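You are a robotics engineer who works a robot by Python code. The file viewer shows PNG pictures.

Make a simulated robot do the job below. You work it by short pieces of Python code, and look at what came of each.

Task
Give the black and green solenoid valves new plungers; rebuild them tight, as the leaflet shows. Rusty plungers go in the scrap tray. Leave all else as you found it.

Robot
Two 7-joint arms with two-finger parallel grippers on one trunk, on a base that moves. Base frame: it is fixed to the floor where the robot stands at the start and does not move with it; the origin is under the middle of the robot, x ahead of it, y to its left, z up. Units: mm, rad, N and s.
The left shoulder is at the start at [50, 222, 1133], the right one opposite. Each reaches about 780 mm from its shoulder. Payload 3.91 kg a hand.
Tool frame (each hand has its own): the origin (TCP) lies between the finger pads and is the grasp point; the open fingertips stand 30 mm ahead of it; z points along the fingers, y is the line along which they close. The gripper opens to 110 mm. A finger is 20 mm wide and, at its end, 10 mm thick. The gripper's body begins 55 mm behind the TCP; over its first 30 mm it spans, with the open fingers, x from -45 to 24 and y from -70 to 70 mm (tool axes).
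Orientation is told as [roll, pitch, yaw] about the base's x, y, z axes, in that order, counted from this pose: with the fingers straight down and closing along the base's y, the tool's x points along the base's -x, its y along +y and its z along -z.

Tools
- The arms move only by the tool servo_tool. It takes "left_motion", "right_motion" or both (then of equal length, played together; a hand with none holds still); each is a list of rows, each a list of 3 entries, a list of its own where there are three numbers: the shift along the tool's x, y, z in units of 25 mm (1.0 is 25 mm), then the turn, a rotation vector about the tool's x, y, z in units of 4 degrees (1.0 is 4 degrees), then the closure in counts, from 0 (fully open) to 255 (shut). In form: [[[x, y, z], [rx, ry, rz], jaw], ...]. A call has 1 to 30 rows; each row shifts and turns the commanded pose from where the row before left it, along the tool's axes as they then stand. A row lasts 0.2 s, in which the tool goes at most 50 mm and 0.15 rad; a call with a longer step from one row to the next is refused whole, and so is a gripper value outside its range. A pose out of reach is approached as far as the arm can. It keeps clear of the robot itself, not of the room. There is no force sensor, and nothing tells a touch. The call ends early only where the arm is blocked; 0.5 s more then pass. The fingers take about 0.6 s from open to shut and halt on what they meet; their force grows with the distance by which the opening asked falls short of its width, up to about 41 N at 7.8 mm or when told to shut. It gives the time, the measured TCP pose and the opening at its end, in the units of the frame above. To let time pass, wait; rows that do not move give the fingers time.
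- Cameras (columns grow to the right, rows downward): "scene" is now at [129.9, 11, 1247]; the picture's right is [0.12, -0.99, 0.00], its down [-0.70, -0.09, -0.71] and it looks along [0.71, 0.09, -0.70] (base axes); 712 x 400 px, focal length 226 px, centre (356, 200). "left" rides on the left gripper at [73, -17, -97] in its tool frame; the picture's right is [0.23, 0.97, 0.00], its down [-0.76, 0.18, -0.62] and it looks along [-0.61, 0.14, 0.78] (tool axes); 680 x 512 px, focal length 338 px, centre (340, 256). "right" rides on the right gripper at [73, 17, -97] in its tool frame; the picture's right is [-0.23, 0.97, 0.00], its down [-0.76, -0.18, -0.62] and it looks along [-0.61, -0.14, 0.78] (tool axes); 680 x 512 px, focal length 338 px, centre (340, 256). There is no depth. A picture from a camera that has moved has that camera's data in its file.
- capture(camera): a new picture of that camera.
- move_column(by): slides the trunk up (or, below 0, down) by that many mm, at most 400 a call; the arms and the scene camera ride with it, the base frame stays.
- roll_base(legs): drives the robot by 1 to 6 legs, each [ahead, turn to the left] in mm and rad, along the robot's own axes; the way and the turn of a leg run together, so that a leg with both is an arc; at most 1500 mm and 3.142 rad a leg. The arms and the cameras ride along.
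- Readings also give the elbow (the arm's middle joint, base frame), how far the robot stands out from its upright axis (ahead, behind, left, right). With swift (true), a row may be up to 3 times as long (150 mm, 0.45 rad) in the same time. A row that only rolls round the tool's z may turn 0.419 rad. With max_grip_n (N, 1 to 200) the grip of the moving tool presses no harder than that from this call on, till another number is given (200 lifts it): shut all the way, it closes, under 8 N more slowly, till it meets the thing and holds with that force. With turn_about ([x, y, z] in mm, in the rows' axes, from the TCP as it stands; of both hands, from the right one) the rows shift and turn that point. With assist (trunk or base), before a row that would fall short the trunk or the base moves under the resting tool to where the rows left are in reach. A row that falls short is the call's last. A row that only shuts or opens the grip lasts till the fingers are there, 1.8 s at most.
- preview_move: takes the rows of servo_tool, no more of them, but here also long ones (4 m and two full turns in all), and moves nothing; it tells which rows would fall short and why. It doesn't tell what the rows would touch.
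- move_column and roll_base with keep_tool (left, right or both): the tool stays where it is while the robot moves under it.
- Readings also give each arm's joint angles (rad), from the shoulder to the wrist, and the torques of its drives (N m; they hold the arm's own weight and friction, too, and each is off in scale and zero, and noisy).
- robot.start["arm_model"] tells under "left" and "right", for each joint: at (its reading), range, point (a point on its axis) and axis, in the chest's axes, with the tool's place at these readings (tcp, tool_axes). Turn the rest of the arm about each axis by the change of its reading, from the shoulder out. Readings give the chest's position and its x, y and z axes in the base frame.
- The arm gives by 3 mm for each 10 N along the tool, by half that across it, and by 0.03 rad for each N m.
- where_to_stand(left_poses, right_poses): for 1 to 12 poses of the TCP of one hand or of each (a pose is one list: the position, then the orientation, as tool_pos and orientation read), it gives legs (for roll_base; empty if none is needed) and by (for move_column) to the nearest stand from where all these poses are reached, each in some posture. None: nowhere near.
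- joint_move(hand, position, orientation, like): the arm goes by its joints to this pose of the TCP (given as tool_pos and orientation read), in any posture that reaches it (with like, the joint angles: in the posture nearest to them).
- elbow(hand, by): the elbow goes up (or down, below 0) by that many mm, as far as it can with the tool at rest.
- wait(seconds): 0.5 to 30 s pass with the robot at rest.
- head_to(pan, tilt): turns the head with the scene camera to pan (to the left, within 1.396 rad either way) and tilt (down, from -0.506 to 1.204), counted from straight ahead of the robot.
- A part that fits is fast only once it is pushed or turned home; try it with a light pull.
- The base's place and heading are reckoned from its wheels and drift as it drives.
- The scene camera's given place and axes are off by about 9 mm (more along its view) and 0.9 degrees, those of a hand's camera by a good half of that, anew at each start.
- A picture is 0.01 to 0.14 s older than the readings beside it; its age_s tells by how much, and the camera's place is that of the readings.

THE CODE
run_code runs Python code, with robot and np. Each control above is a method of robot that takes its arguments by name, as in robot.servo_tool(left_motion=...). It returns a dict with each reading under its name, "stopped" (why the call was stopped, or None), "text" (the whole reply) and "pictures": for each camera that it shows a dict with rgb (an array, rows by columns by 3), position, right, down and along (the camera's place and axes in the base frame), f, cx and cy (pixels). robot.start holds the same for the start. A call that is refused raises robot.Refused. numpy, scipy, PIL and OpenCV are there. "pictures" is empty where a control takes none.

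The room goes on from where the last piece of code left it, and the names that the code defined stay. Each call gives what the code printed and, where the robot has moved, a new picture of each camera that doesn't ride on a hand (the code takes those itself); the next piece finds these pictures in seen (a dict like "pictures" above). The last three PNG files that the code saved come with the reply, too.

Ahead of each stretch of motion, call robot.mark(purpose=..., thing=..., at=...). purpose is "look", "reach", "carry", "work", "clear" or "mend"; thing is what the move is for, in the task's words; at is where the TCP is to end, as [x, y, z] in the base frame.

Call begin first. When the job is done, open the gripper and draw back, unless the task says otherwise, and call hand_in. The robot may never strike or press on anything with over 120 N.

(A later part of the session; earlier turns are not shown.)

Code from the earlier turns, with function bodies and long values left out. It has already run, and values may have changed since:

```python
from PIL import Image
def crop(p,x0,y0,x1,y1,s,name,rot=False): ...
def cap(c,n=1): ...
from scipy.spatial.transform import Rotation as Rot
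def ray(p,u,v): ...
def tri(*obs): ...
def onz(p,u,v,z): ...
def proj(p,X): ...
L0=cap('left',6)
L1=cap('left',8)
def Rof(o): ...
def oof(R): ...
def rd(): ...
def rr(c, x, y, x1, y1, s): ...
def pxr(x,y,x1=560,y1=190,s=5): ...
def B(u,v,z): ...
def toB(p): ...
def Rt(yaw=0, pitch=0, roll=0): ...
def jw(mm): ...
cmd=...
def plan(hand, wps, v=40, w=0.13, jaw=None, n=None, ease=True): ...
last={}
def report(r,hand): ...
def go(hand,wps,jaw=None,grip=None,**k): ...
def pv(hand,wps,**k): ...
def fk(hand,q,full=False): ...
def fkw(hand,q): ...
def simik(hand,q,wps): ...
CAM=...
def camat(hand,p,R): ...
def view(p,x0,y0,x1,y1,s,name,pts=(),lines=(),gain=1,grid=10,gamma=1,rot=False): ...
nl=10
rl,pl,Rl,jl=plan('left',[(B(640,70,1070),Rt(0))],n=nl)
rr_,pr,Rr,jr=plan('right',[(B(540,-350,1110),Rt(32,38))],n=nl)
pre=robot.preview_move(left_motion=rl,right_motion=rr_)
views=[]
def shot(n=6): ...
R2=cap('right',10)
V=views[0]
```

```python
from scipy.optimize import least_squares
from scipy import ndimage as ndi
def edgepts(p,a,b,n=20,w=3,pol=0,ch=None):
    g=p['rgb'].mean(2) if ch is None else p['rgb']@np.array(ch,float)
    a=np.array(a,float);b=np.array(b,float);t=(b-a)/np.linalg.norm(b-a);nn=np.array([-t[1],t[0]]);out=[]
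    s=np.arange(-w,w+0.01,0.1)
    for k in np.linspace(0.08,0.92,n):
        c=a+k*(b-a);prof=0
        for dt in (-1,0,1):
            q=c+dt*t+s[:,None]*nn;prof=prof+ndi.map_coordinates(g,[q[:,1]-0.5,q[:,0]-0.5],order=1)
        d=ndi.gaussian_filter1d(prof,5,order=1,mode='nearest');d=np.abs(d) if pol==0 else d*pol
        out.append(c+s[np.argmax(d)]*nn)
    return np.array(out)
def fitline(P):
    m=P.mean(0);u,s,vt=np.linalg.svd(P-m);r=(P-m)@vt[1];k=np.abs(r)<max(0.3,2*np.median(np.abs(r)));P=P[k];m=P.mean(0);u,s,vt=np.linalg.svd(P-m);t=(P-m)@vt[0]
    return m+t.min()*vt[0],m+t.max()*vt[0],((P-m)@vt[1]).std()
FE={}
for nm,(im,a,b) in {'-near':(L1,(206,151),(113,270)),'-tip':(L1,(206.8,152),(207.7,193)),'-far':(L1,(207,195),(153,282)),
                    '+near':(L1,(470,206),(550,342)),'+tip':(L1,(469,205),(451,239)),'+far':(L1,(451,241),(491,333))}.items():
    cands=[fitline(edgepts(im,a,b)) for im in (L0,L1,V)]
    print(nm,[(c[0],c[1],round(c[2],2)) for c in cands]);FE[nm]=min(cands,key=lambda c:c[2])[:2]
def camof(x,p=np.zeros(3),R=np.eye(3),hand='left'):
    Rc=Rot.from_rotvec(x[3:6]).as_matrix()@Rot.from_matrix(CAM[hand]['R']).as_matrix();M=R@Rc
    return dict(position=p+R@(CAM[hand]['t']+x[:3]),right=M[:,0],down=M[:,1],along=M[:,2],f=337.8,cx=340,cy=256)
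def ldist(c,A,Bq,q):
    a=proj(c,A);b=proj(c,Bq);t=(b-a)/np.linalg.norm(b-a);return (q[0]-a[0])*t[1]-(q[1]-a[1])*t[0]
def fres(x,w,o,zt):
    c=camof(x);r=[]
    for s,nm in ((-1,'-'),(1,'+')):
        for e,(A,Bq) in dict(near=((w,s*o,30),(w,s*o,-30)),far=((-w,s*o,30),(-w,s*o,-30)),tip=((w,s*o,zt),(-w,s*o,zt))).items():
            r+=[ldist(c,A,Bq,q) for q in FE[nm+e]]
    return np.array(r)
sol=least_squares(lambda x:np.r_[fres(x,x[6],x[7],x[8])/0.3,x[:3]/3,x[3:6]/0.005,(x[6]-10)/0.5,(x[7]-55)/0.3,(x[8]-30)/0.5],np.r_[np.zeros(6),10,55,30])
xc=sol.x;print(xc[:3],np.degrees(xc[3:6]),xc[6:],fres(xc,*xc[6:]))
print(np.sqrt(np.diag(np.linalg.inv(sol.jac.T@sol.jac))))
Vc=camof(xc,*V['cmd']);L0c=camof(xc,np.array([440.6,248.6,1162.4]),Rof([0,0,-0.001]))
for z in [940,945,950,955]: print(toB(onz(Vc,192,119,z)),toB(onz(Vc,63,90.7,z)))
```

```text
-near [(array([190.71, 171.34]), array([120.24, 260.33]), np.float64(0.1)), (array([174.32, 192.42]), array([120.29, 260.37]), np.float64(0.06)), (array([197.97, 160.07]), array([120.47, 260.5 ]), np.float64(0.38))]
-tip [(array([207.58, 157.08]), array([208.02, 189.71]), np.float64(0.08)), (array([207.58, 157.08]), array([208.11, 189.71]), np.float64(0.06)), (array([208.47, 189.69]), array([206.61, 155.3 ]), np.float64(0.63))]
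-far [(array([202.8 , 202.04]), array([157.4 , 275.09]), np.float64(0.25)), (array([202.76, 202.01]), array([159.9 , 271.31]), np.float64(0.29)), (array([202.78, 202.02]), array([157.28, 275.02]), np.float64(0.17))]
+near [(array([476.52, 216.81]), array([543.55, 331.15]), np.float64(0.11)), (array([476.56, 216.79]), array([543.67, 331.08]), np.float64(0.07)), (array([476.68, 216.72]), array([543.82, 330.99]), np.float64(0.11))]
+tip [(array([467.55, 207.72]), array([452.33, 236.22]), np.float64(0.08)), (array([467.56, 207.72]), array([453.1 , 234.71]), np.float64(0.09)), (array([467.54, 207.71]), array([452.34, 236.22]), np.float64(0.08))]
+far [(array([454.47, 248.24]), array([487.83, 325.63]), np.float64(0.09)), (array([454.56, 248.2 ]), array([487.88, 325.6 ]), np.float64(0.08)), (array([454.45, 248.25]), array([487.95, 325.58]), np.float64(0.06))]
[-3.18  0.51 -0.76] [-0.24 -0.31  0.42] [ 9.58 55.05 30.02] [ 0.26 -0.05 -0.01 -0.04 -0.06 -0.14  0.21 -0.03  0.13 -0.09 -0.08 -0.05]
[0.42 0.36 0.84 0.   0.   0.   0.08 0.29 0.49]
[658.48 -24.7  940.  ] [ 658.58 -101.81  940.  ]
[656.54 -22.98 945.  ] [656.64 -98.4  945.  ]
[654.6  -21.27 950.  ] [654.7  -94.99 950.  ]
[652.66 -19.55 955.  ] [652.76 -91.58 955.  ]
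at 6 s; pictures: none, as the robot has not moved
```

```python
def yawpath(p0,p1,y0,y1,step=20,n=None):
    n=n or max(1,int(np.ceil(abs(y1-y0)/step)))
    return [(np.array(p0)+(np.array(p1)-np.array(p0))*k/n,Rt(y0+(y1-y0)*k/n)) for k in range(1,n+1)]
w1=yawpath(cmd['left']['p'],B(655,-22,1030),0,-100)
pv('left',w1+yawpath(B(655,-22,1030),B(655,-22,970),-100,-240),w=0.3,ease=False)
robot.mark(purpose="reach",thing="nut of the black valve",at=B(655,-22,1030).tolist())
r=go('left',w1,w=0.145,jaw=jw(70))
V=shot();view(V,0,0,680,360,2,'a.png',grid=50)
```

```text
14 every row is in reach
left t 8.8 B [ 655.04  -22.1  1031.8 ] err [ 0.04 -0.1   1.8 ] rot err deg [ 0.18  0.03 -0.1 ] open 69.9 stopped None
   q [1.869, 0.258, -1.6, 1.758, 1.862, -1.567, -0.258] tau [13.21, 1.43, 6.13, -2.46, -0.18, 0.02, 0.03] elbow [ 613.37  263.66 1218.3 ] chest z 1131.4
view 1
at 9 s; pictures: scene, a.png
```

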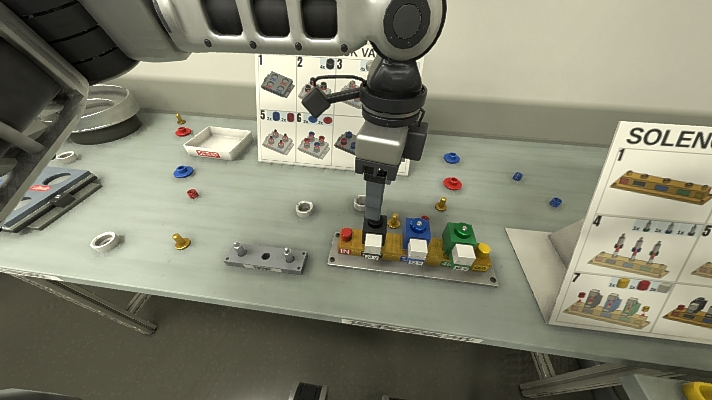

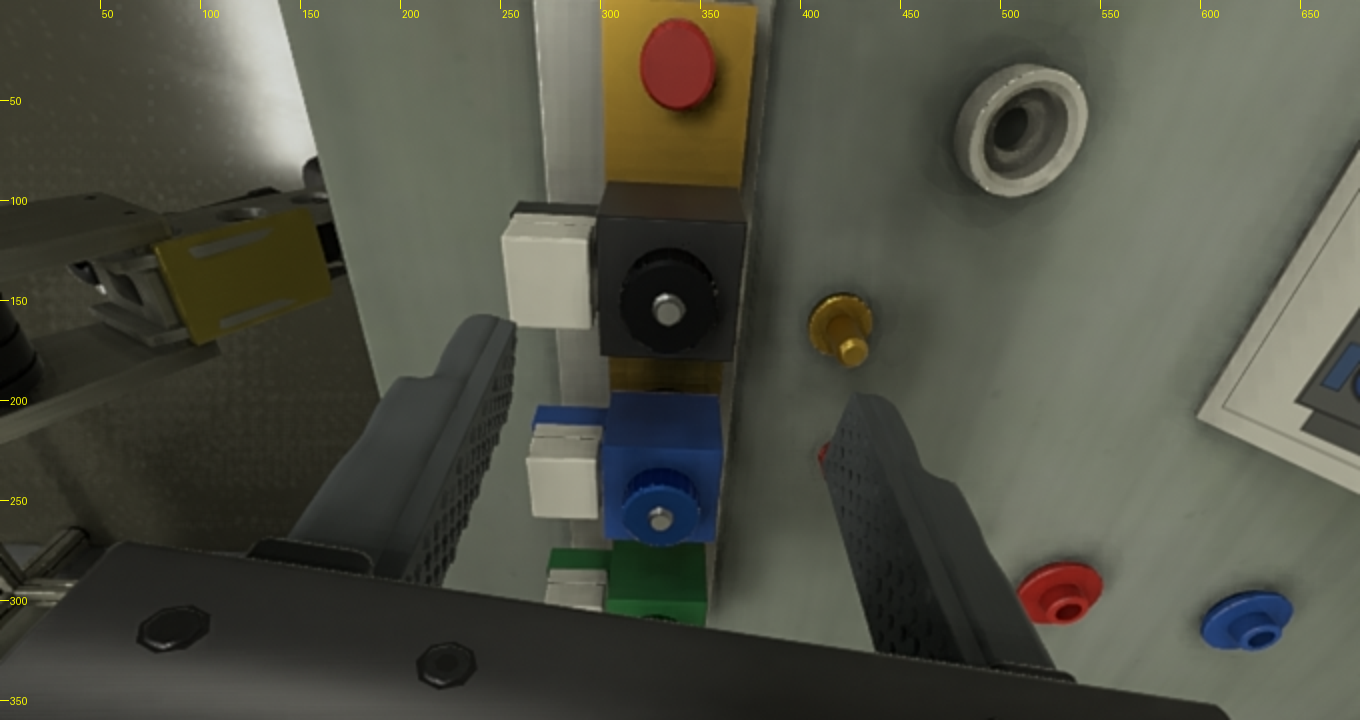

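```python
robot.mark(purpose="reach",thing="nut of the black valve",at=B(655,-22,995).tolist())
r=go('left',yawpath(cmd['left']['p'],B(655,-22,995),-100,-235),w=0.145,jaw=jw(50))
V=shot();view(V,0,0,680,360,2,'a.png',grid=50)
view(views[1],240,0,400,320,5,'b.png',grid=10,gamma=0.7)
```

```text
left t 12.7 B [654.65 -22.75 995.3 ] err [-0.35 -0.75  0.3 ] rot err deg [0.22 0.08 0.02] open 50.0 stopped None
   q [1.679, 0.262, -1.511, 1.789, 1.693, -1.637, -2.573] tau [13.33, 1.27, 7.03, -1.62, 0.0, -0.08, 0.01] elbow [ 622.49  262.39 1165.  ] chest z 1131.7
view 2
at 13 s; pictures: scene, a.png, b.png
```

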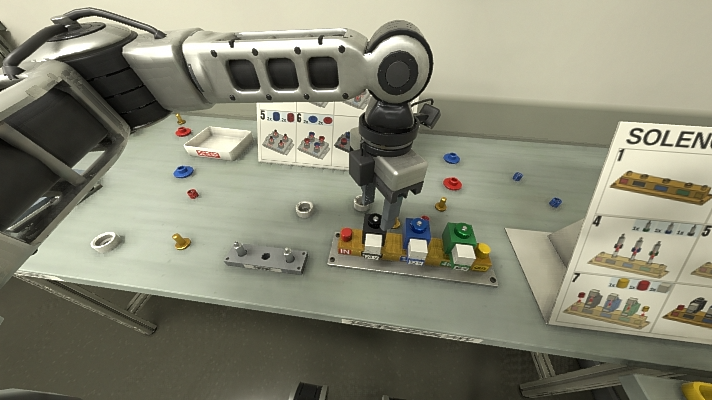

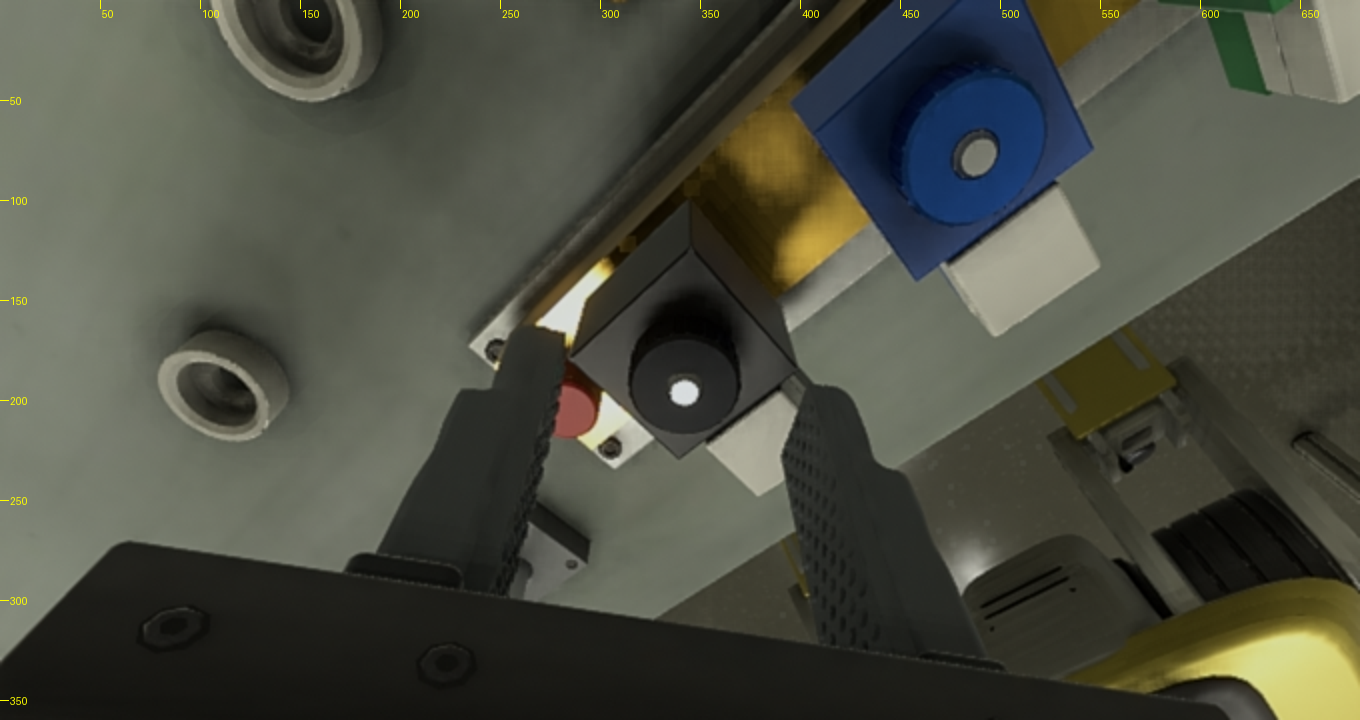

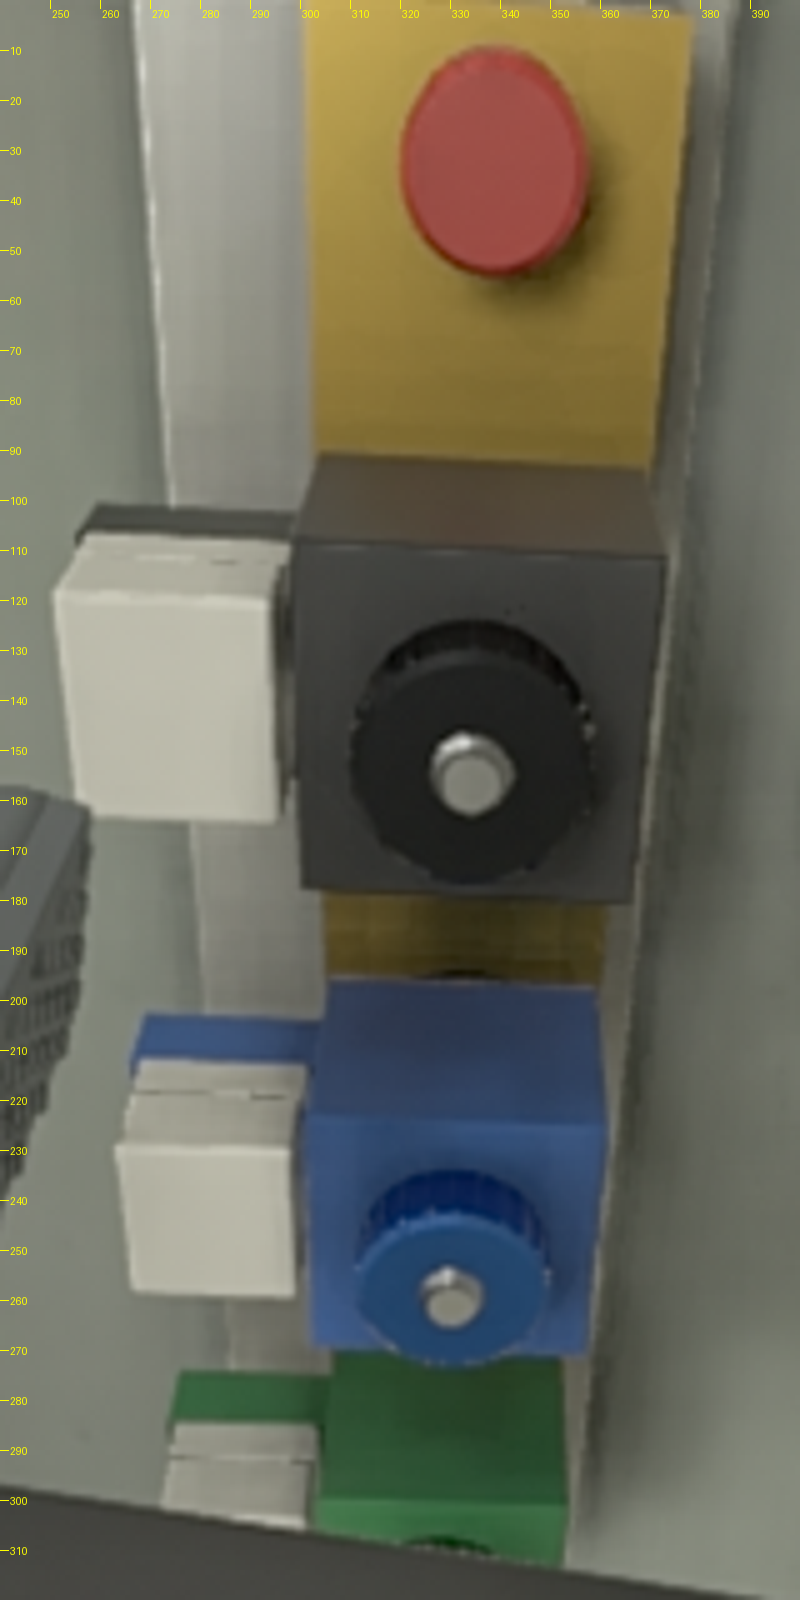

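```python
view(views[2],230,90,410,260,7,'a.png',grid=10,gamma=0.6)
view(views[2],380,0,570,180,7,'b.png',grid=10,gamma=0.7)
view(views[0],150,10,345,160,7,'c.png',grid=10,gamma=0.7)
```

```text
at 13 s; pictures: a.png, b.png, c.png
```

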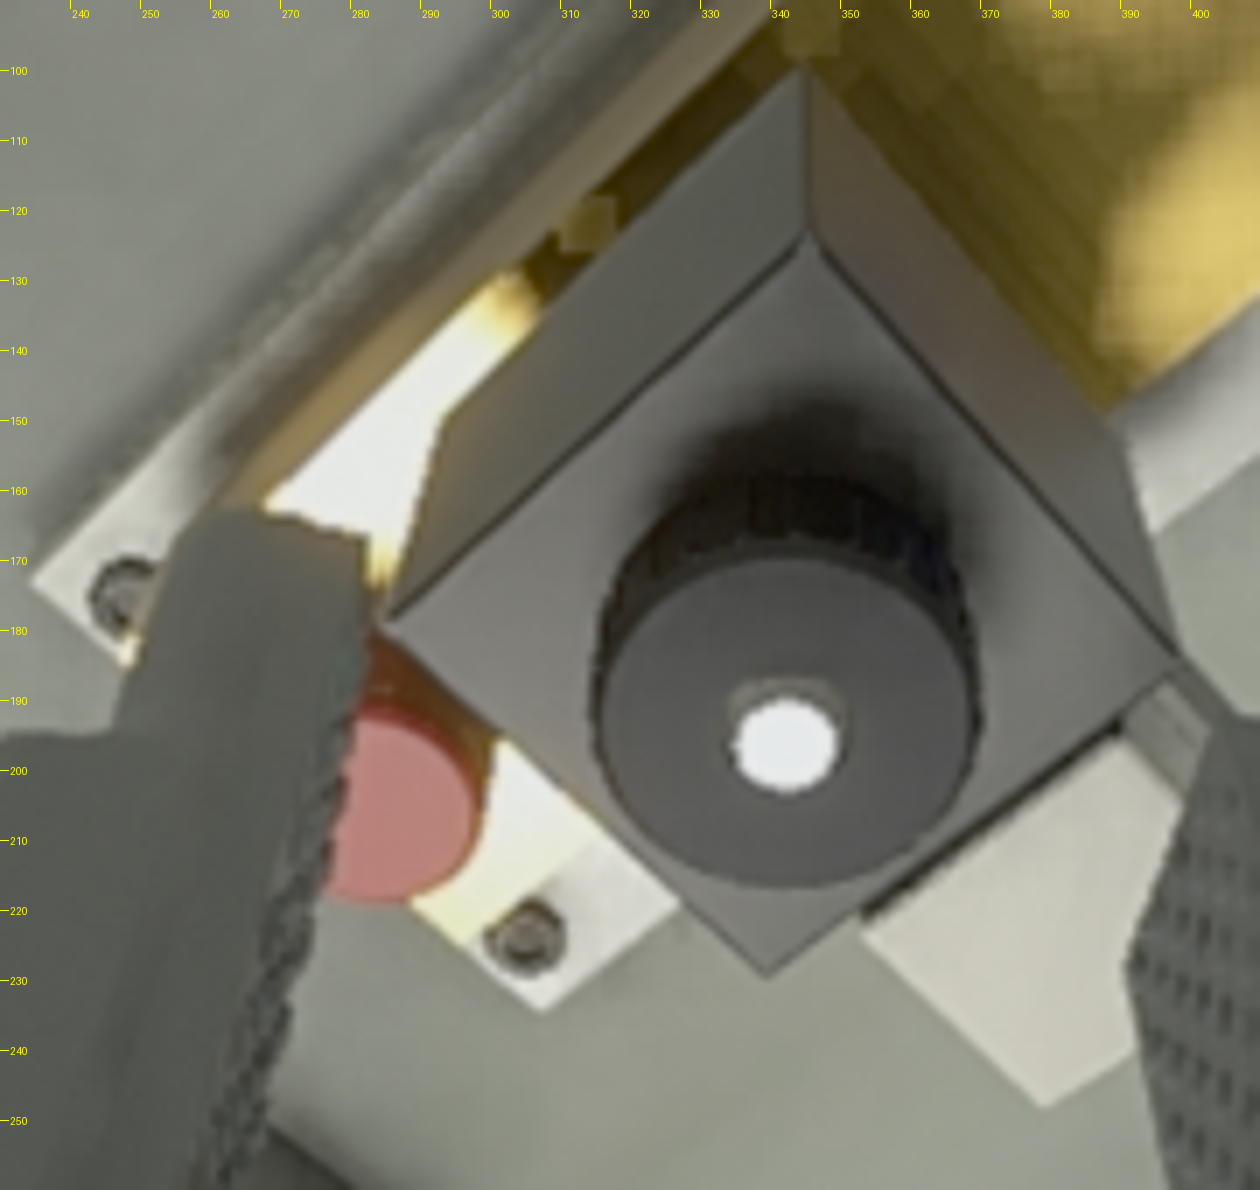

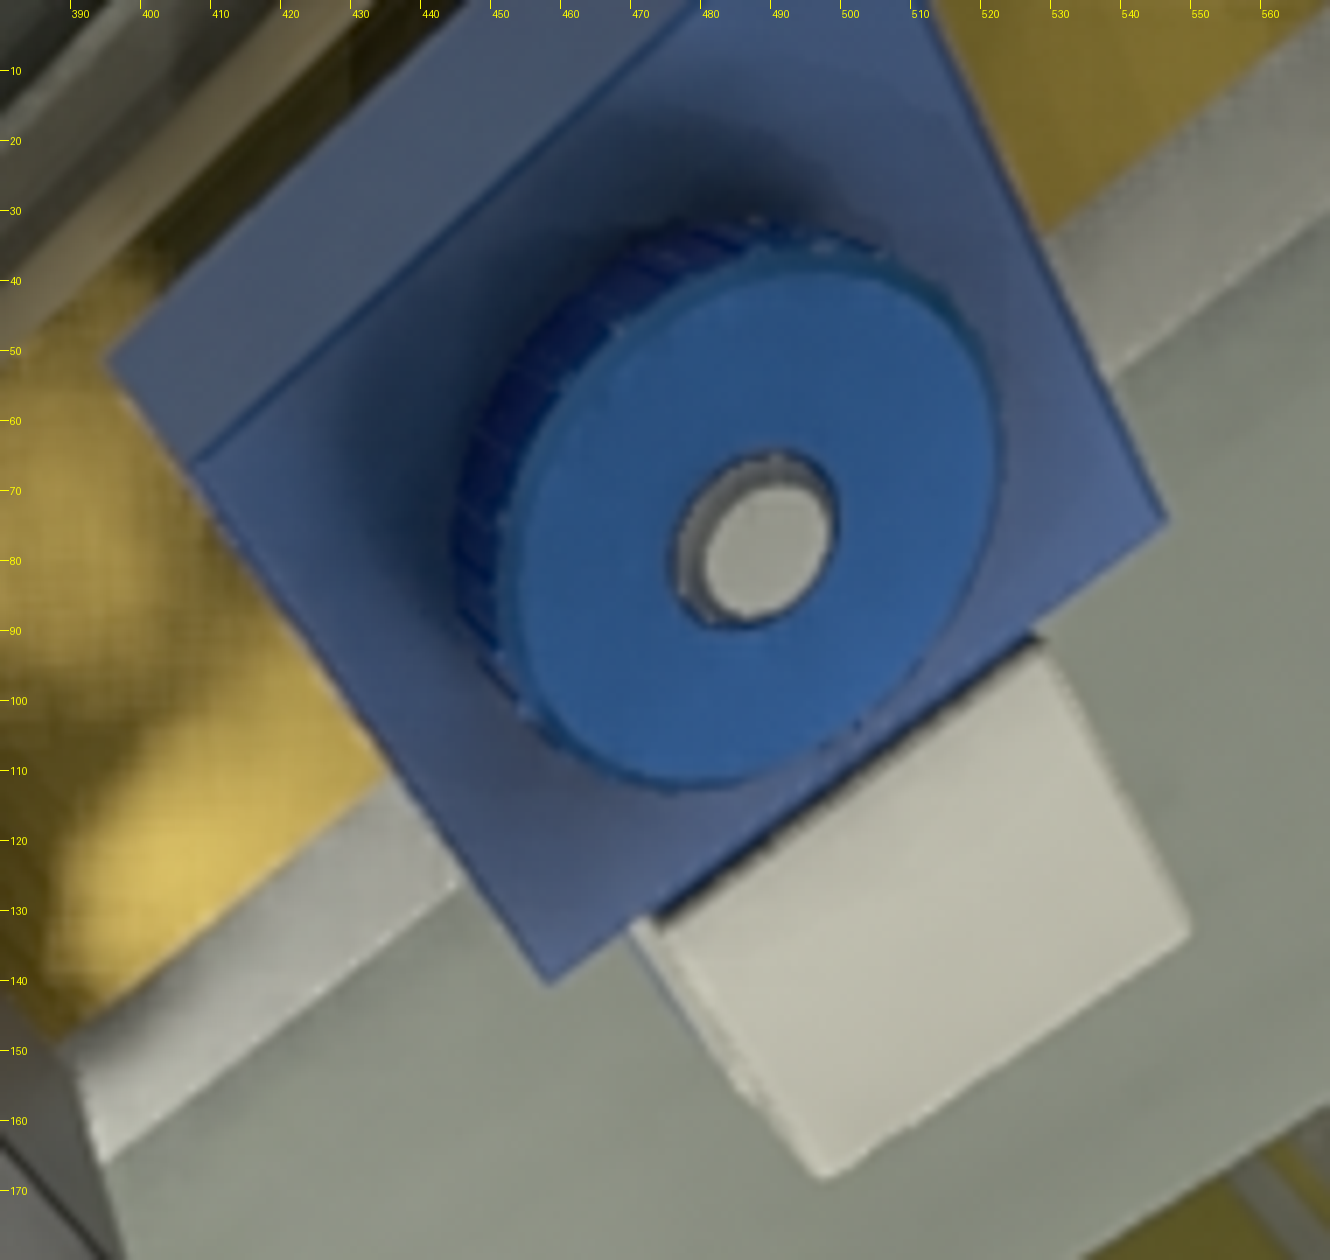

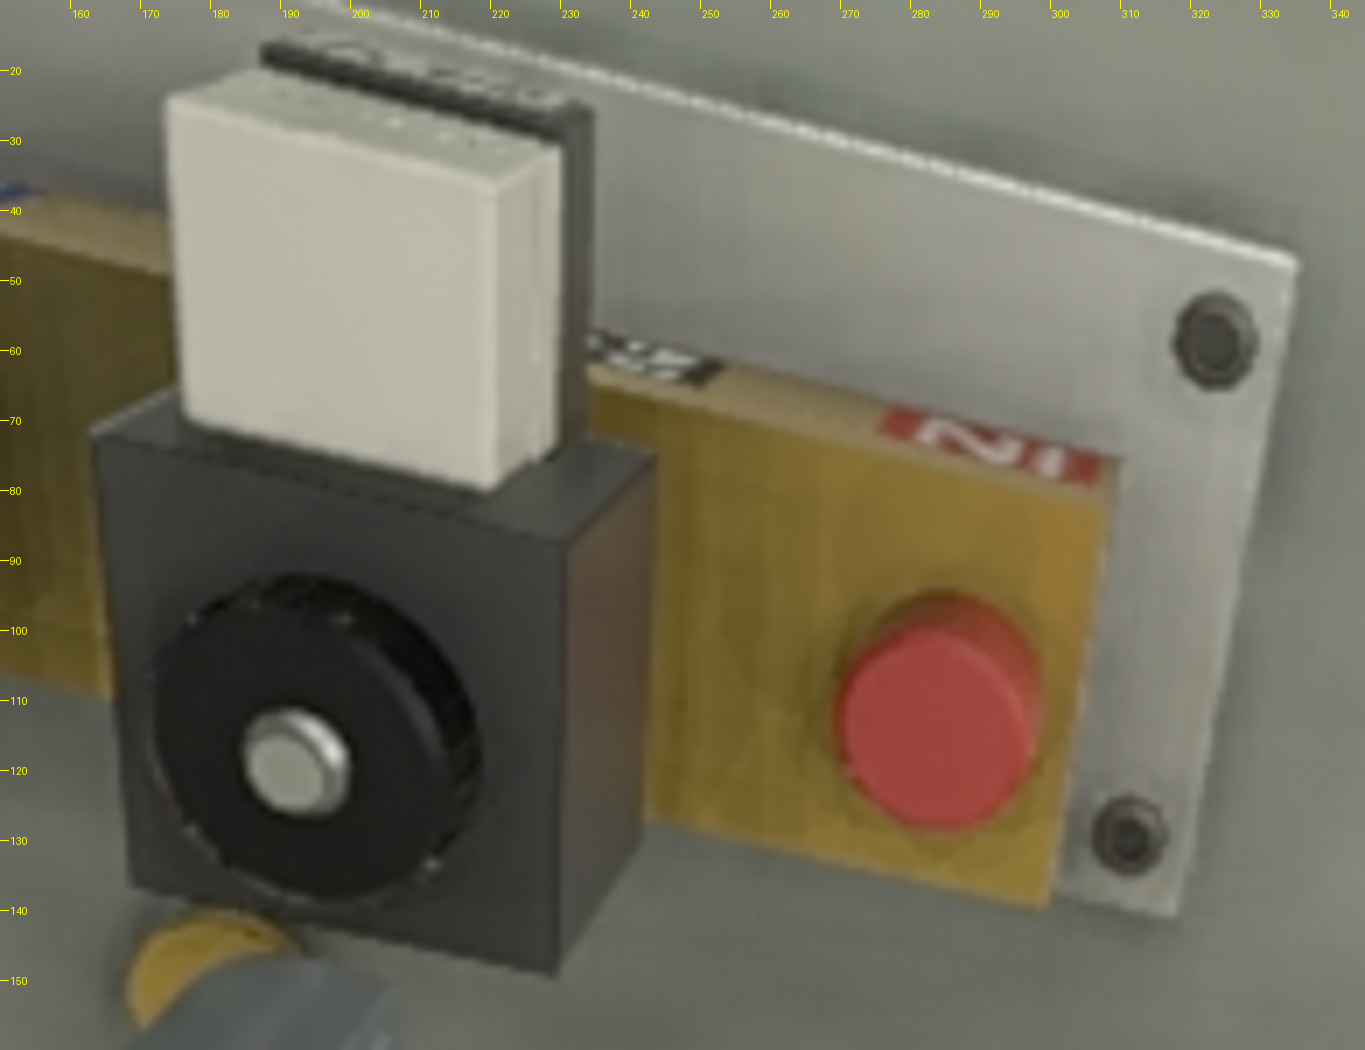

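```python
OBS={}
def add(vi,o,s,**pts):
    for k,(x,y) in pts.items(): OBS[(vi,k)]=np.array([o[0]+x/s,o[1]+y/s])
add(0,(150,10),7,kS=(291,768),kFR=(90,430),kFL=(566,541),kKR=(129,886),kKL=(557,977),kbFL=(658,456),kpFR=(165,99),kpFL=(497,185),kpKL=(490,492),kpKR=(184,414),red=(935,728),sFL=(1214,342),sKL=(1129,837),cFL=(1300,260),cKL=(1177,917))
add(0,(20,0),4,bS=(171,364),bFL=(343,231),bKL=(387,501),bFR=(39,157),bKR=(121,444),bpKL=(293,197),bbKL=(491,432))
add(1,(240,0),5,kS=(471,785),kFL=(293,539),kKL=(667,555),kFR=(301,888),kKR=(633,904),kbFL=(318,453),kbKL=(648,468),kpFL=(53,591),kpKL=(271,598),kpFR=(77,815),kpKR=(279,822),red=(494,158),
    bS=(451,1303),bFL=(306,1117),bKL=(606,1126),bFR=(312,1348),bKR=(586,1355),bpFL=(115,1145),bpKL=(292,1149),bpFR=(132,1291),bpKR=(294,1298),bbKL=(597,987),gFL=(318,1498),gKL=(569,1505))
add(2,(230,90),7,kS=(786,745),kKR=(808,238),kKL=(380,625),kFR=(1182,660),kFL=(767,979),kbKL=(444,420),kpKL=(860,932),kpFL=(1044,1109),kpKR=(1120,737),sFL=(525,940),cFL=(542,1013),cKL=(30,582))
add(2,(380,0),7,bS=(767,550),bKL=(190,468),bFL=(549,988),bFR=(1170,520),bbKL=(103,360),bpFL=(823,1182),bpFR=(1193,933),bpKR=(1040,643),bpKL=(660,930))
def BA(src='meas',sp=0.5,sr=0.15,fing=True,freef=False,show=True):
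    from collections import Counter
    cnt=Counter(k for _,k in OBS);names=[k for k in cnt if cnt[k]>1];vis=sorted({v for v,k in OBS if k in names})
    base={v:((views[v]['tp'],views[v]['tR']) if src=='meas' else views[v]['cmd']) for v in vis}
    X0=[tri(*[(camof(xc,*base[v]),*OBS[(v,k)]) for v in vis if (v,k) in OBS])[0] for k in names]
    nv=len(vis)
    def unpack(x):
        poses={v:(base[v][0]+x[10+6*i:13+6*i],Rot.from_rotvec(x[13+6*i:16+6*i]).as_matrix()@base[v][1]) for i,v in enumerate(vis)}
        return poses,dict(zip(names,x[10+6*nv:].reshape(-1,3)))
    def res(x):
        poses,PT=unpack(x);cs={v:camof(x,*poses[v]) for v in vis}
        for c in cs.values(): c['f']=337.8+x[9]
        r=[(proj(cs[v],PT[k])-q)/0.3 for (v,k),q in OBS.items() if k in PT]
        d=x[10:10+6*nv].reshape(-1,6)
        return np.r_[np.ravel(r),fres(x,x[6],x[7],x[8])/(0.3 if fing else 300),x[:3]/3,x[3:6]/0.005,(x[6]-10)/0.5,(x[7]-55)/0.3,(x[8]-30)/0.5,x[9]/(5 if freef else 0.01),d[:,:3].ravel()/sp,np.degrees(d[:,3:]).ravel()/sr]
    s=least_squares(res,np.r_[xc[:9],0,np.zeros(6*nv),np.ravel(X0)],loss='soft_l1',f_scale=2,x_scale='jac')
    poses,PT=unpack(s.x);no=sum(k in PT for _,k in OBS)
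    print(src,'cost',round(s.cost,1),'cam',s.x[:3],np.degrees(s.x[3:6]),s.x[6:10],'rms px',round(0.3*np.sqrt(np.mean(s.fun[:2*no]**2)),2))
    for i,v in enumerate(vis): print('  v',v,toB(s.x[10+6*i:13+6*i]),np.degrees(toB(s.x[13+6*i:16+6*i])),'TCP',toB(poses[v][0]))
    if show:
        for k in names: print('  ',k,toB(PT[k]),end=';')
        print()
    return s.x[:9],poses,PT
BA('cmd',show=False);BA('meas',fing=False,show=False);BA('meas',freef=True,show=False);x_,poses,PT=BA('meas')
```

```text
cmd cost 50.1 cam [-2.93  0.74 -1.18] [-0.18 -0.3   0.52] [ 9.61 55.21 30.03  0.  ] rms px 0.26
  v 0 [-0.22 -0.6   0.36] [-0.07  0.09  0.14] TCP [ 639.78   69.4  1070.36]
  v 1 [ 0.31  0.29 -0.25] [-0.08 -0.02 -0.09] TCP [ 655.31  -21.71 1029.75]
  v 2 [-0.09  0.23 -0.09] [ 0.05 -0.07 -0.09] TCP [654.91 -21.77 994.91]
meas cost 48.1 cam [-2.55 -0.    0.03] [-0.16 -0.2   0.15] [10. 55. 30.  0.] rms px 0.26
  v 0 [-0.25 -0.16  0.56] [ 0.04  0.08 -0.  ] TCP [ 638.42   69.88 1071.86]
  v 1 [ 0.29 -0.12 -0.8 ] [-0.16 -0.02  0.03] TCP [ 655.32  -22.21 1031.  ]
  v 2 [-0.03  0.28  0.13] [ 0.01 -0.05 -0.07] TCP [654.62 -22.47 995.43]
meas cost 51.6 cam [-2.83  0.61 -1.46] [-0.2  -0.27  0.48] [ 9.63 55.33 30.04  0.39] rms px 0.26
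  v 0 [-0.2  -0.64  0.38] [-0.03  0.1   0.01] TCP [ 638.46   69.41 1071.68]
  v 1 [-0.01  0.29 -0.8 ] [-0.09  0.01  0.03] TCP [ 655.03  -21.81 1031.  ]
  v 2 [0.2  0.26 0.28] [ 0.02 -0.09 -0.08] TCP [654.86 -22.49 995.58]
meas cost 51.7 cam [-2.88  0.6  -1.37] [-0.21 -0.28  0.48] [ 9.62 55.29 30.04  0.  ] rms px 0.26
  v 0 [-0.2  -0.59  0.41] [-0.02  0.09  0.02] TCP [ 638.47   69.46 1071.71]
  v 1 [-0.01  0.25 -0.83] [-0.09  0.01  0.03] TCP [ 655.03  -21.85 1030.97]
  v 2 [0.2  0.27 0.26] [ 0.01 -0.09 -0.09] TCP [654.85 -22.48 995.56]
   kS [651.79 -20.82 957.22];   kFR [632.07 -40.74 943.01];   kFL [632.    -1.07 943.23];   kKR [671.66 -40.58 943.91];   kKL [671.75  -0.94 942.95];   kbFL [631.87  -1.05 906.65];   kpFR [606.19 -33.15 942.34];   kpFL [606.3   -8.   941.31];   kpKL [629.51  -8.04 941.17];   kpKR [629.43 -33.39 941.37];   red [651.86  29.59 905.69];   sFL [615.84  51.12 867.24];   cFL [606.27  58.73 864.48];   cKL [680.81  58.75 865.04];   bS [651.68 -92.86 956.91];   bFL [631.91 -72.88 943.42];   bKL [671.54 -73.09 943.2 ];   bFR [ 631.85 -112.88  943.36];   bKR [ 671.93 -113.39  942.8 ];   bpKL [629.46 -80.04 941.25];   bbKL [671.65 -73.12 905.27];   kbKL [671.77  -1.14 906.1 ];   bpFL [606.02 -80.1  941.16];   bpFR [ 606.04 -105.38  941.19];   bpKR [ 629.46 -105.19  941.45];
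at 13 s; pictures: none, as the robot has not moved
```

```python
xa,pa,PTa=BA('cmd',show=False)
xc=(xa+x_)/2
LM={k:(PT[k]+PTa[k])/2 for k in PT}
for v in poses:
    views[v]['pose']=((poses[v][0]+pa[v][0])/2,Rot.from_matrix([poses[v][1],pa[v][1]]).mean().as_matrix());views[v]['cam']=camof(xc,*views[v]['pose'])
print({k:toB(LM[k]) for k in ['kS','bS','kFL','bFL']})
def circ(c,u,v,z,r,n=48): return [proj(c,B(u+r*np.cos(a),v+r*np.sin(a),z)) for a in np.linspace(0,2*np.pi,n+1)]
def multi(ims,name,horiz=True):
    W=sum(i.width for i in ims) if horiz else max(i.width for i in ims);H=max(i.height for i in ims) if horiz else sum(i.height for i in ims)
    o=Image.new('RGB',(W,H));k=0
    for i in ims:
        o.paste(i,(k,0) if horiz else (0,k));k+=i.width if horiz else i.height
    o.save(name)
def around(p,X,h,s,name='/tmp/t.png',hv=None,c=None,**k):
    c=c or p['cam'];u,v=np.round(proj(c,X)).astype(int);hv=hv or h
    return view(p,u-h,v-hv,u+h,v+hv,s,name,**k)
K=toB(LM['kS'])[:2]
ims=[]
for v in range(3):
    c=views[v]['cam'];ims.append(around(views[v],B(*K,950),38,6,lines=[circ(c,*K,954,13),circ(c,*K,943.2,13)],gamma=0.5))
multi(ims,'a.png')
c=views[2]['cam'];Bl=toB(LM['bS'])[:2]
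around(views[2],B(*Bl,950),55,7,'b.png',lines=[circ(c,*Bl,954,13),circ(c,*Bl,943.2,13),circ(c,*Bl,954,4),circ(c,*Bl,957,3)],gamma=0.6)
```

```text
cmd cost 50.1 cam [-2.93  0.74 -1.18] [-0.18 -0.3   0.52] [ 9.61 55.21 30.03  0.  ] rms px 0.26
  v 0 [-0.22 -0.6   0.36] [-0.07  0.09  0.14] TCP [ 639.78   69.4  1070.36]
  v 1 [ 0.31  0.29 -0.25] [-0.08 -0.02 -0.09] TCP [ 655.31  -21.71 1029.75]
  v 2 [-0.09  0.23 -0.09] [ 0.05 -0.07 -0.09] TCP [654.91 -21.77 994.91]
{'kS': array([651.97, -20.64, 957.24]), 'bS': array([651.8 , -92.47, 956.94]), 'kFL': array([632.28,  -0.97, 943.26]), 'bFL': array([632.12, -72.54, 943.47])}
at 13 s; pictures: t.png, a.png, b.png
```

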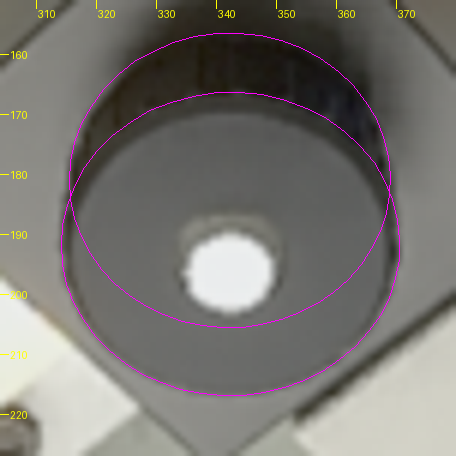

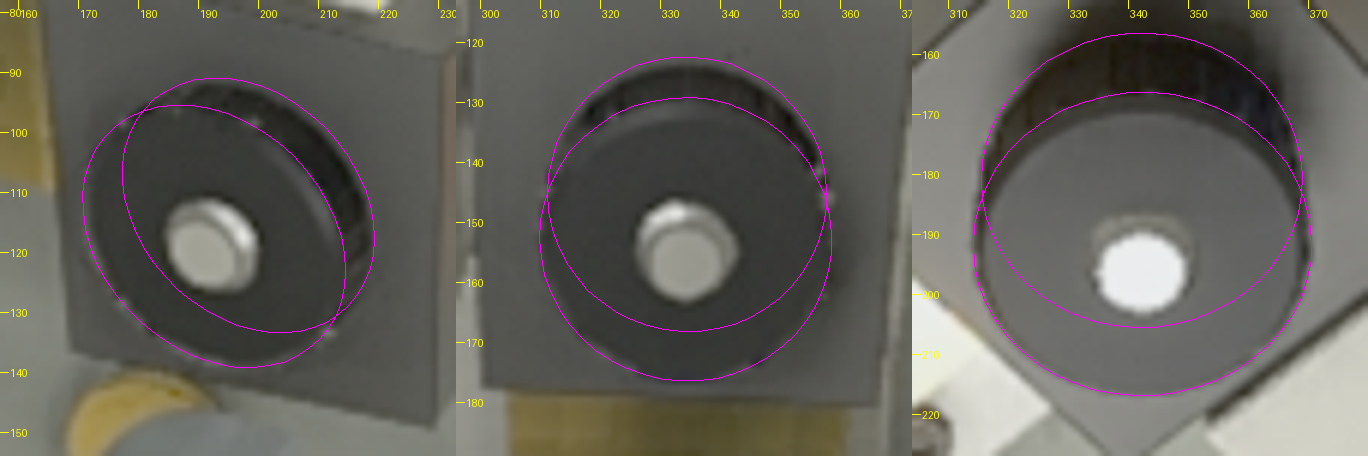

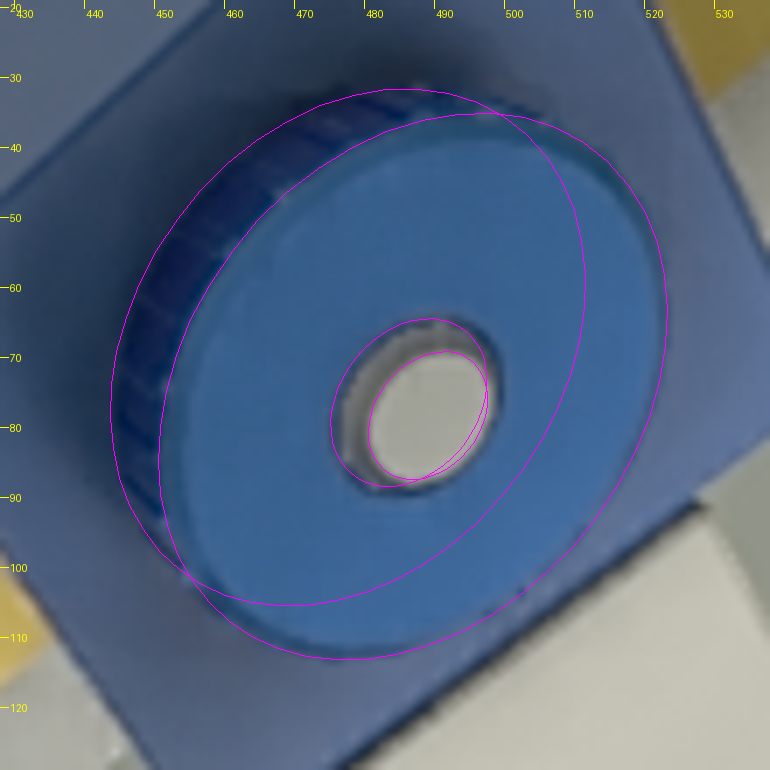

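```python
KX=np.array([651.9,-20.7])
robot.mark(purpose="reach",thing="nut of the black valve",at=B(*KX,975).tolist())
r=go('left',[(B(*KX,975),Rt(-235))],n=2,jaw=jw(42))
def hold(hand,jaw,n=1,grip=None):
    kw={hand+'_motion':[[[0,0,0],[0,0,0],float(jaw)]]*n}
    if grip is not None: kw['max_grip_n']=grip
    r=robot.servo_tool(**kw);cmd[hand]['j']=float(jaw);report(r,hand);return r
def shot(n=6):
    p=cap('left',n);p['cmd']=(cmd['left']['p'].copy(),cmd['left']['R'].copy());r=last['r']
    p['tp']=np.array(r['left_tool_pos']);p['tR']=Rof(r['left_orientation']);p['open']=r['left_opening'];p['q']=r['left_joint angles']
    p['pose']=((p['tp']+p['cmd'][0])/2,Rot.from_matrix([p['tR'],p['cmd'][1]]).mean().as_matrix());p['cam']=camof(xc,*p['pose'])
    views.append(p);print('view',len(views)-1);return p
V=shot();c=V['cam'];ct=camof(xc)
fl=lambda o:[[proj(ct,x) for x in [(9.6,s*o/2,-10),(9.6,s*o/2,30),(-9.6,s*o/2,30),(-9.6,s*o/2,-10)]] for s in (1,-1)]
around(V,B(*KX,950),75,7,'a.png',hv=60,lines=[circ(c,*KX,954,13),circ(c,*KX,943.2,13),circ(c,*KX,957.2,3)]+fl(V['open']),gamma=0.6)
```

```text
left t 13.6 B [651.52 -21.24 974.8 ] err [-0.38 -0.54 -0.2 ] rot err deg [ 0.22  0.08 -0.1 ] open 42.0 stopped None
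   q [1.655, 0.269, -1.552, 1.813, 1.658, -1.595, -2.559] tau [12.65, 0.94, 6.51, -1.92, -0.2, 0.09, -0.03] elbow [ 622.38  263.11 1159.4 ] chest z 1133.6
view 3
at 14 s; pictures: scene, a.png
```

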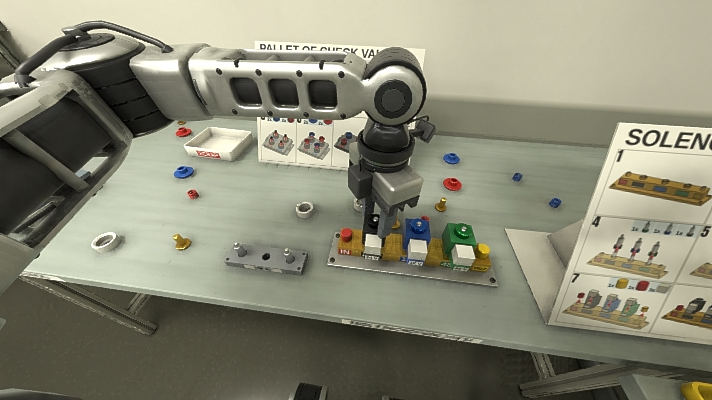

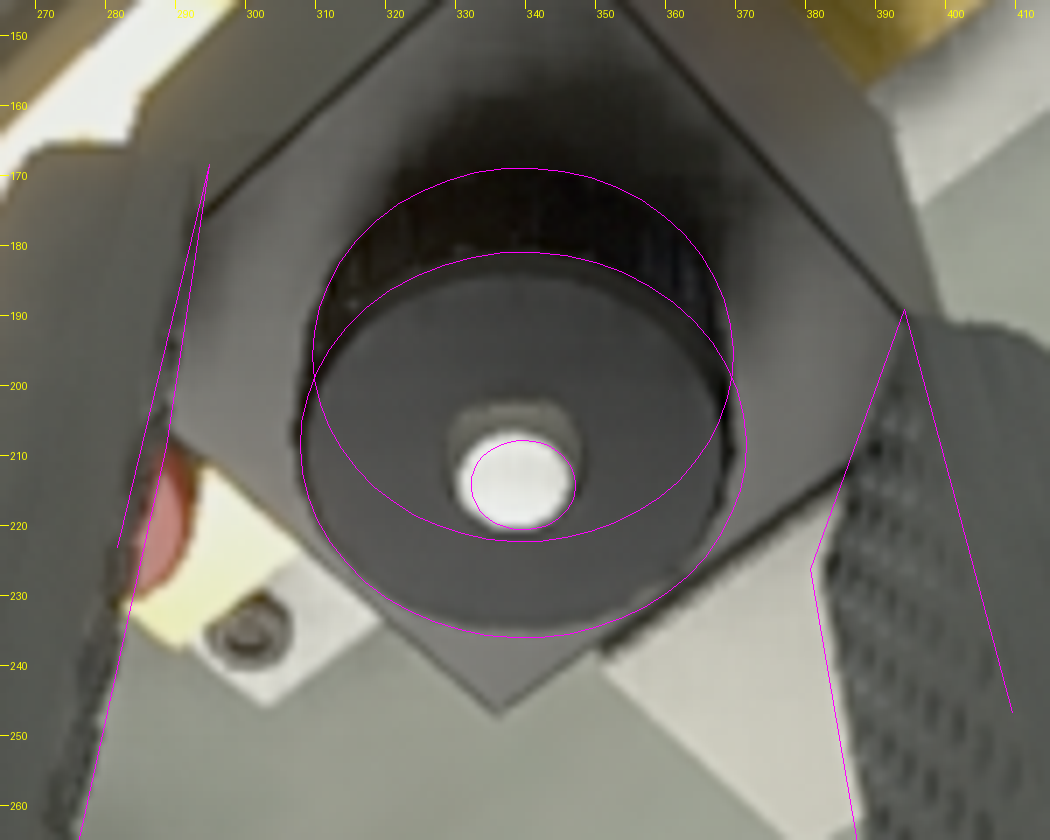

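```python
state={'yaw':-235.}
def roll(dy,step=18,dz=0,hand='left',jaw=None):
    # pure roll about the vertical tool axis; dy>0 is anticlockwise from above; dz is spread in single rows between
    n=int(np.ceil(abs(dy)/step));wt=np.ones(n)
    if n>2: wt=np.ones(n+1);wt[0]=wt[-1]=0.5
    ang=wt/wt.sum()*dy;j=cmd[hand]['j'] if jaw is None else float(jaw)
    rows=[[[0,0,-dz*a/dy/25],[0,0,-a/4],j] for a in ang]
    r=robot.servo_tool(**{hand+'_motion':rows})
    c=cmd[hand];c['p']=c['p']+np.array([0,0,dz]);c['R']=c['R']@Rot.from_euler('z',-np.radians(dy)).as_matrix();c['j']=j;state['yaw']+=dy
    report(r,hand);print('   yaw',state['yaw']);return r
robot.mark(purpose="work",thing="nut of the black valve",at=B(*KX,975).tolist())
hold('left',255)
V=shot();i1=around(V,B(*KX,950),70,5,hv=60,gamma=0.6)
roll(45,step=12)
V=shot();i2=around(V,B(*KX,950),70,5,hv=60,gamma=0.6);multi([i1,i2],'a.png')
def side(name='r.png',box=(330,0,620,190),s=4,n=4,**k):
    p=cap('right',n);last['side']=p;return view(p,*box,s,name,grid=20,rot=True,gamma=0.8,**k)
side()
```

```text
left t 14.1 B [651.46 -20.93 975.6 ] err [-0.44 -0.23  0.6 ] rot err deg [ 0.29 -0.01  0.02] open 24.5 stopped None
   q [1.655, 0.269, -1.553, 1.813, 1.656, -1.597, -2.559] tau [12.84, 0.06, 6.75, -1.31, 0.29, 0.18, -0.02] elbow [ 622.38  263.11 1159.4 ] chest z 1133.6
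view 4
left t 15.5 B [651.36 -20.92 975.7 ] err [-0.54 -0.22  0.7 ] rot err deg [ 0.06 -0.01  0.17] open 24.5 stopped None
   q [1.689, 0.271, -1.578, 1.812, 1.688, -1.569, -1.778] tau [12.61, 1.08, 6.57, -1.88, -0.03, -0.01, 0.04] elbow [ 622.21  264.94 1164.5 ] chest z 1129.4
   yaw -190.0
view 5
at 16 s; pictures: scene, t.png, a.png, r.png
```

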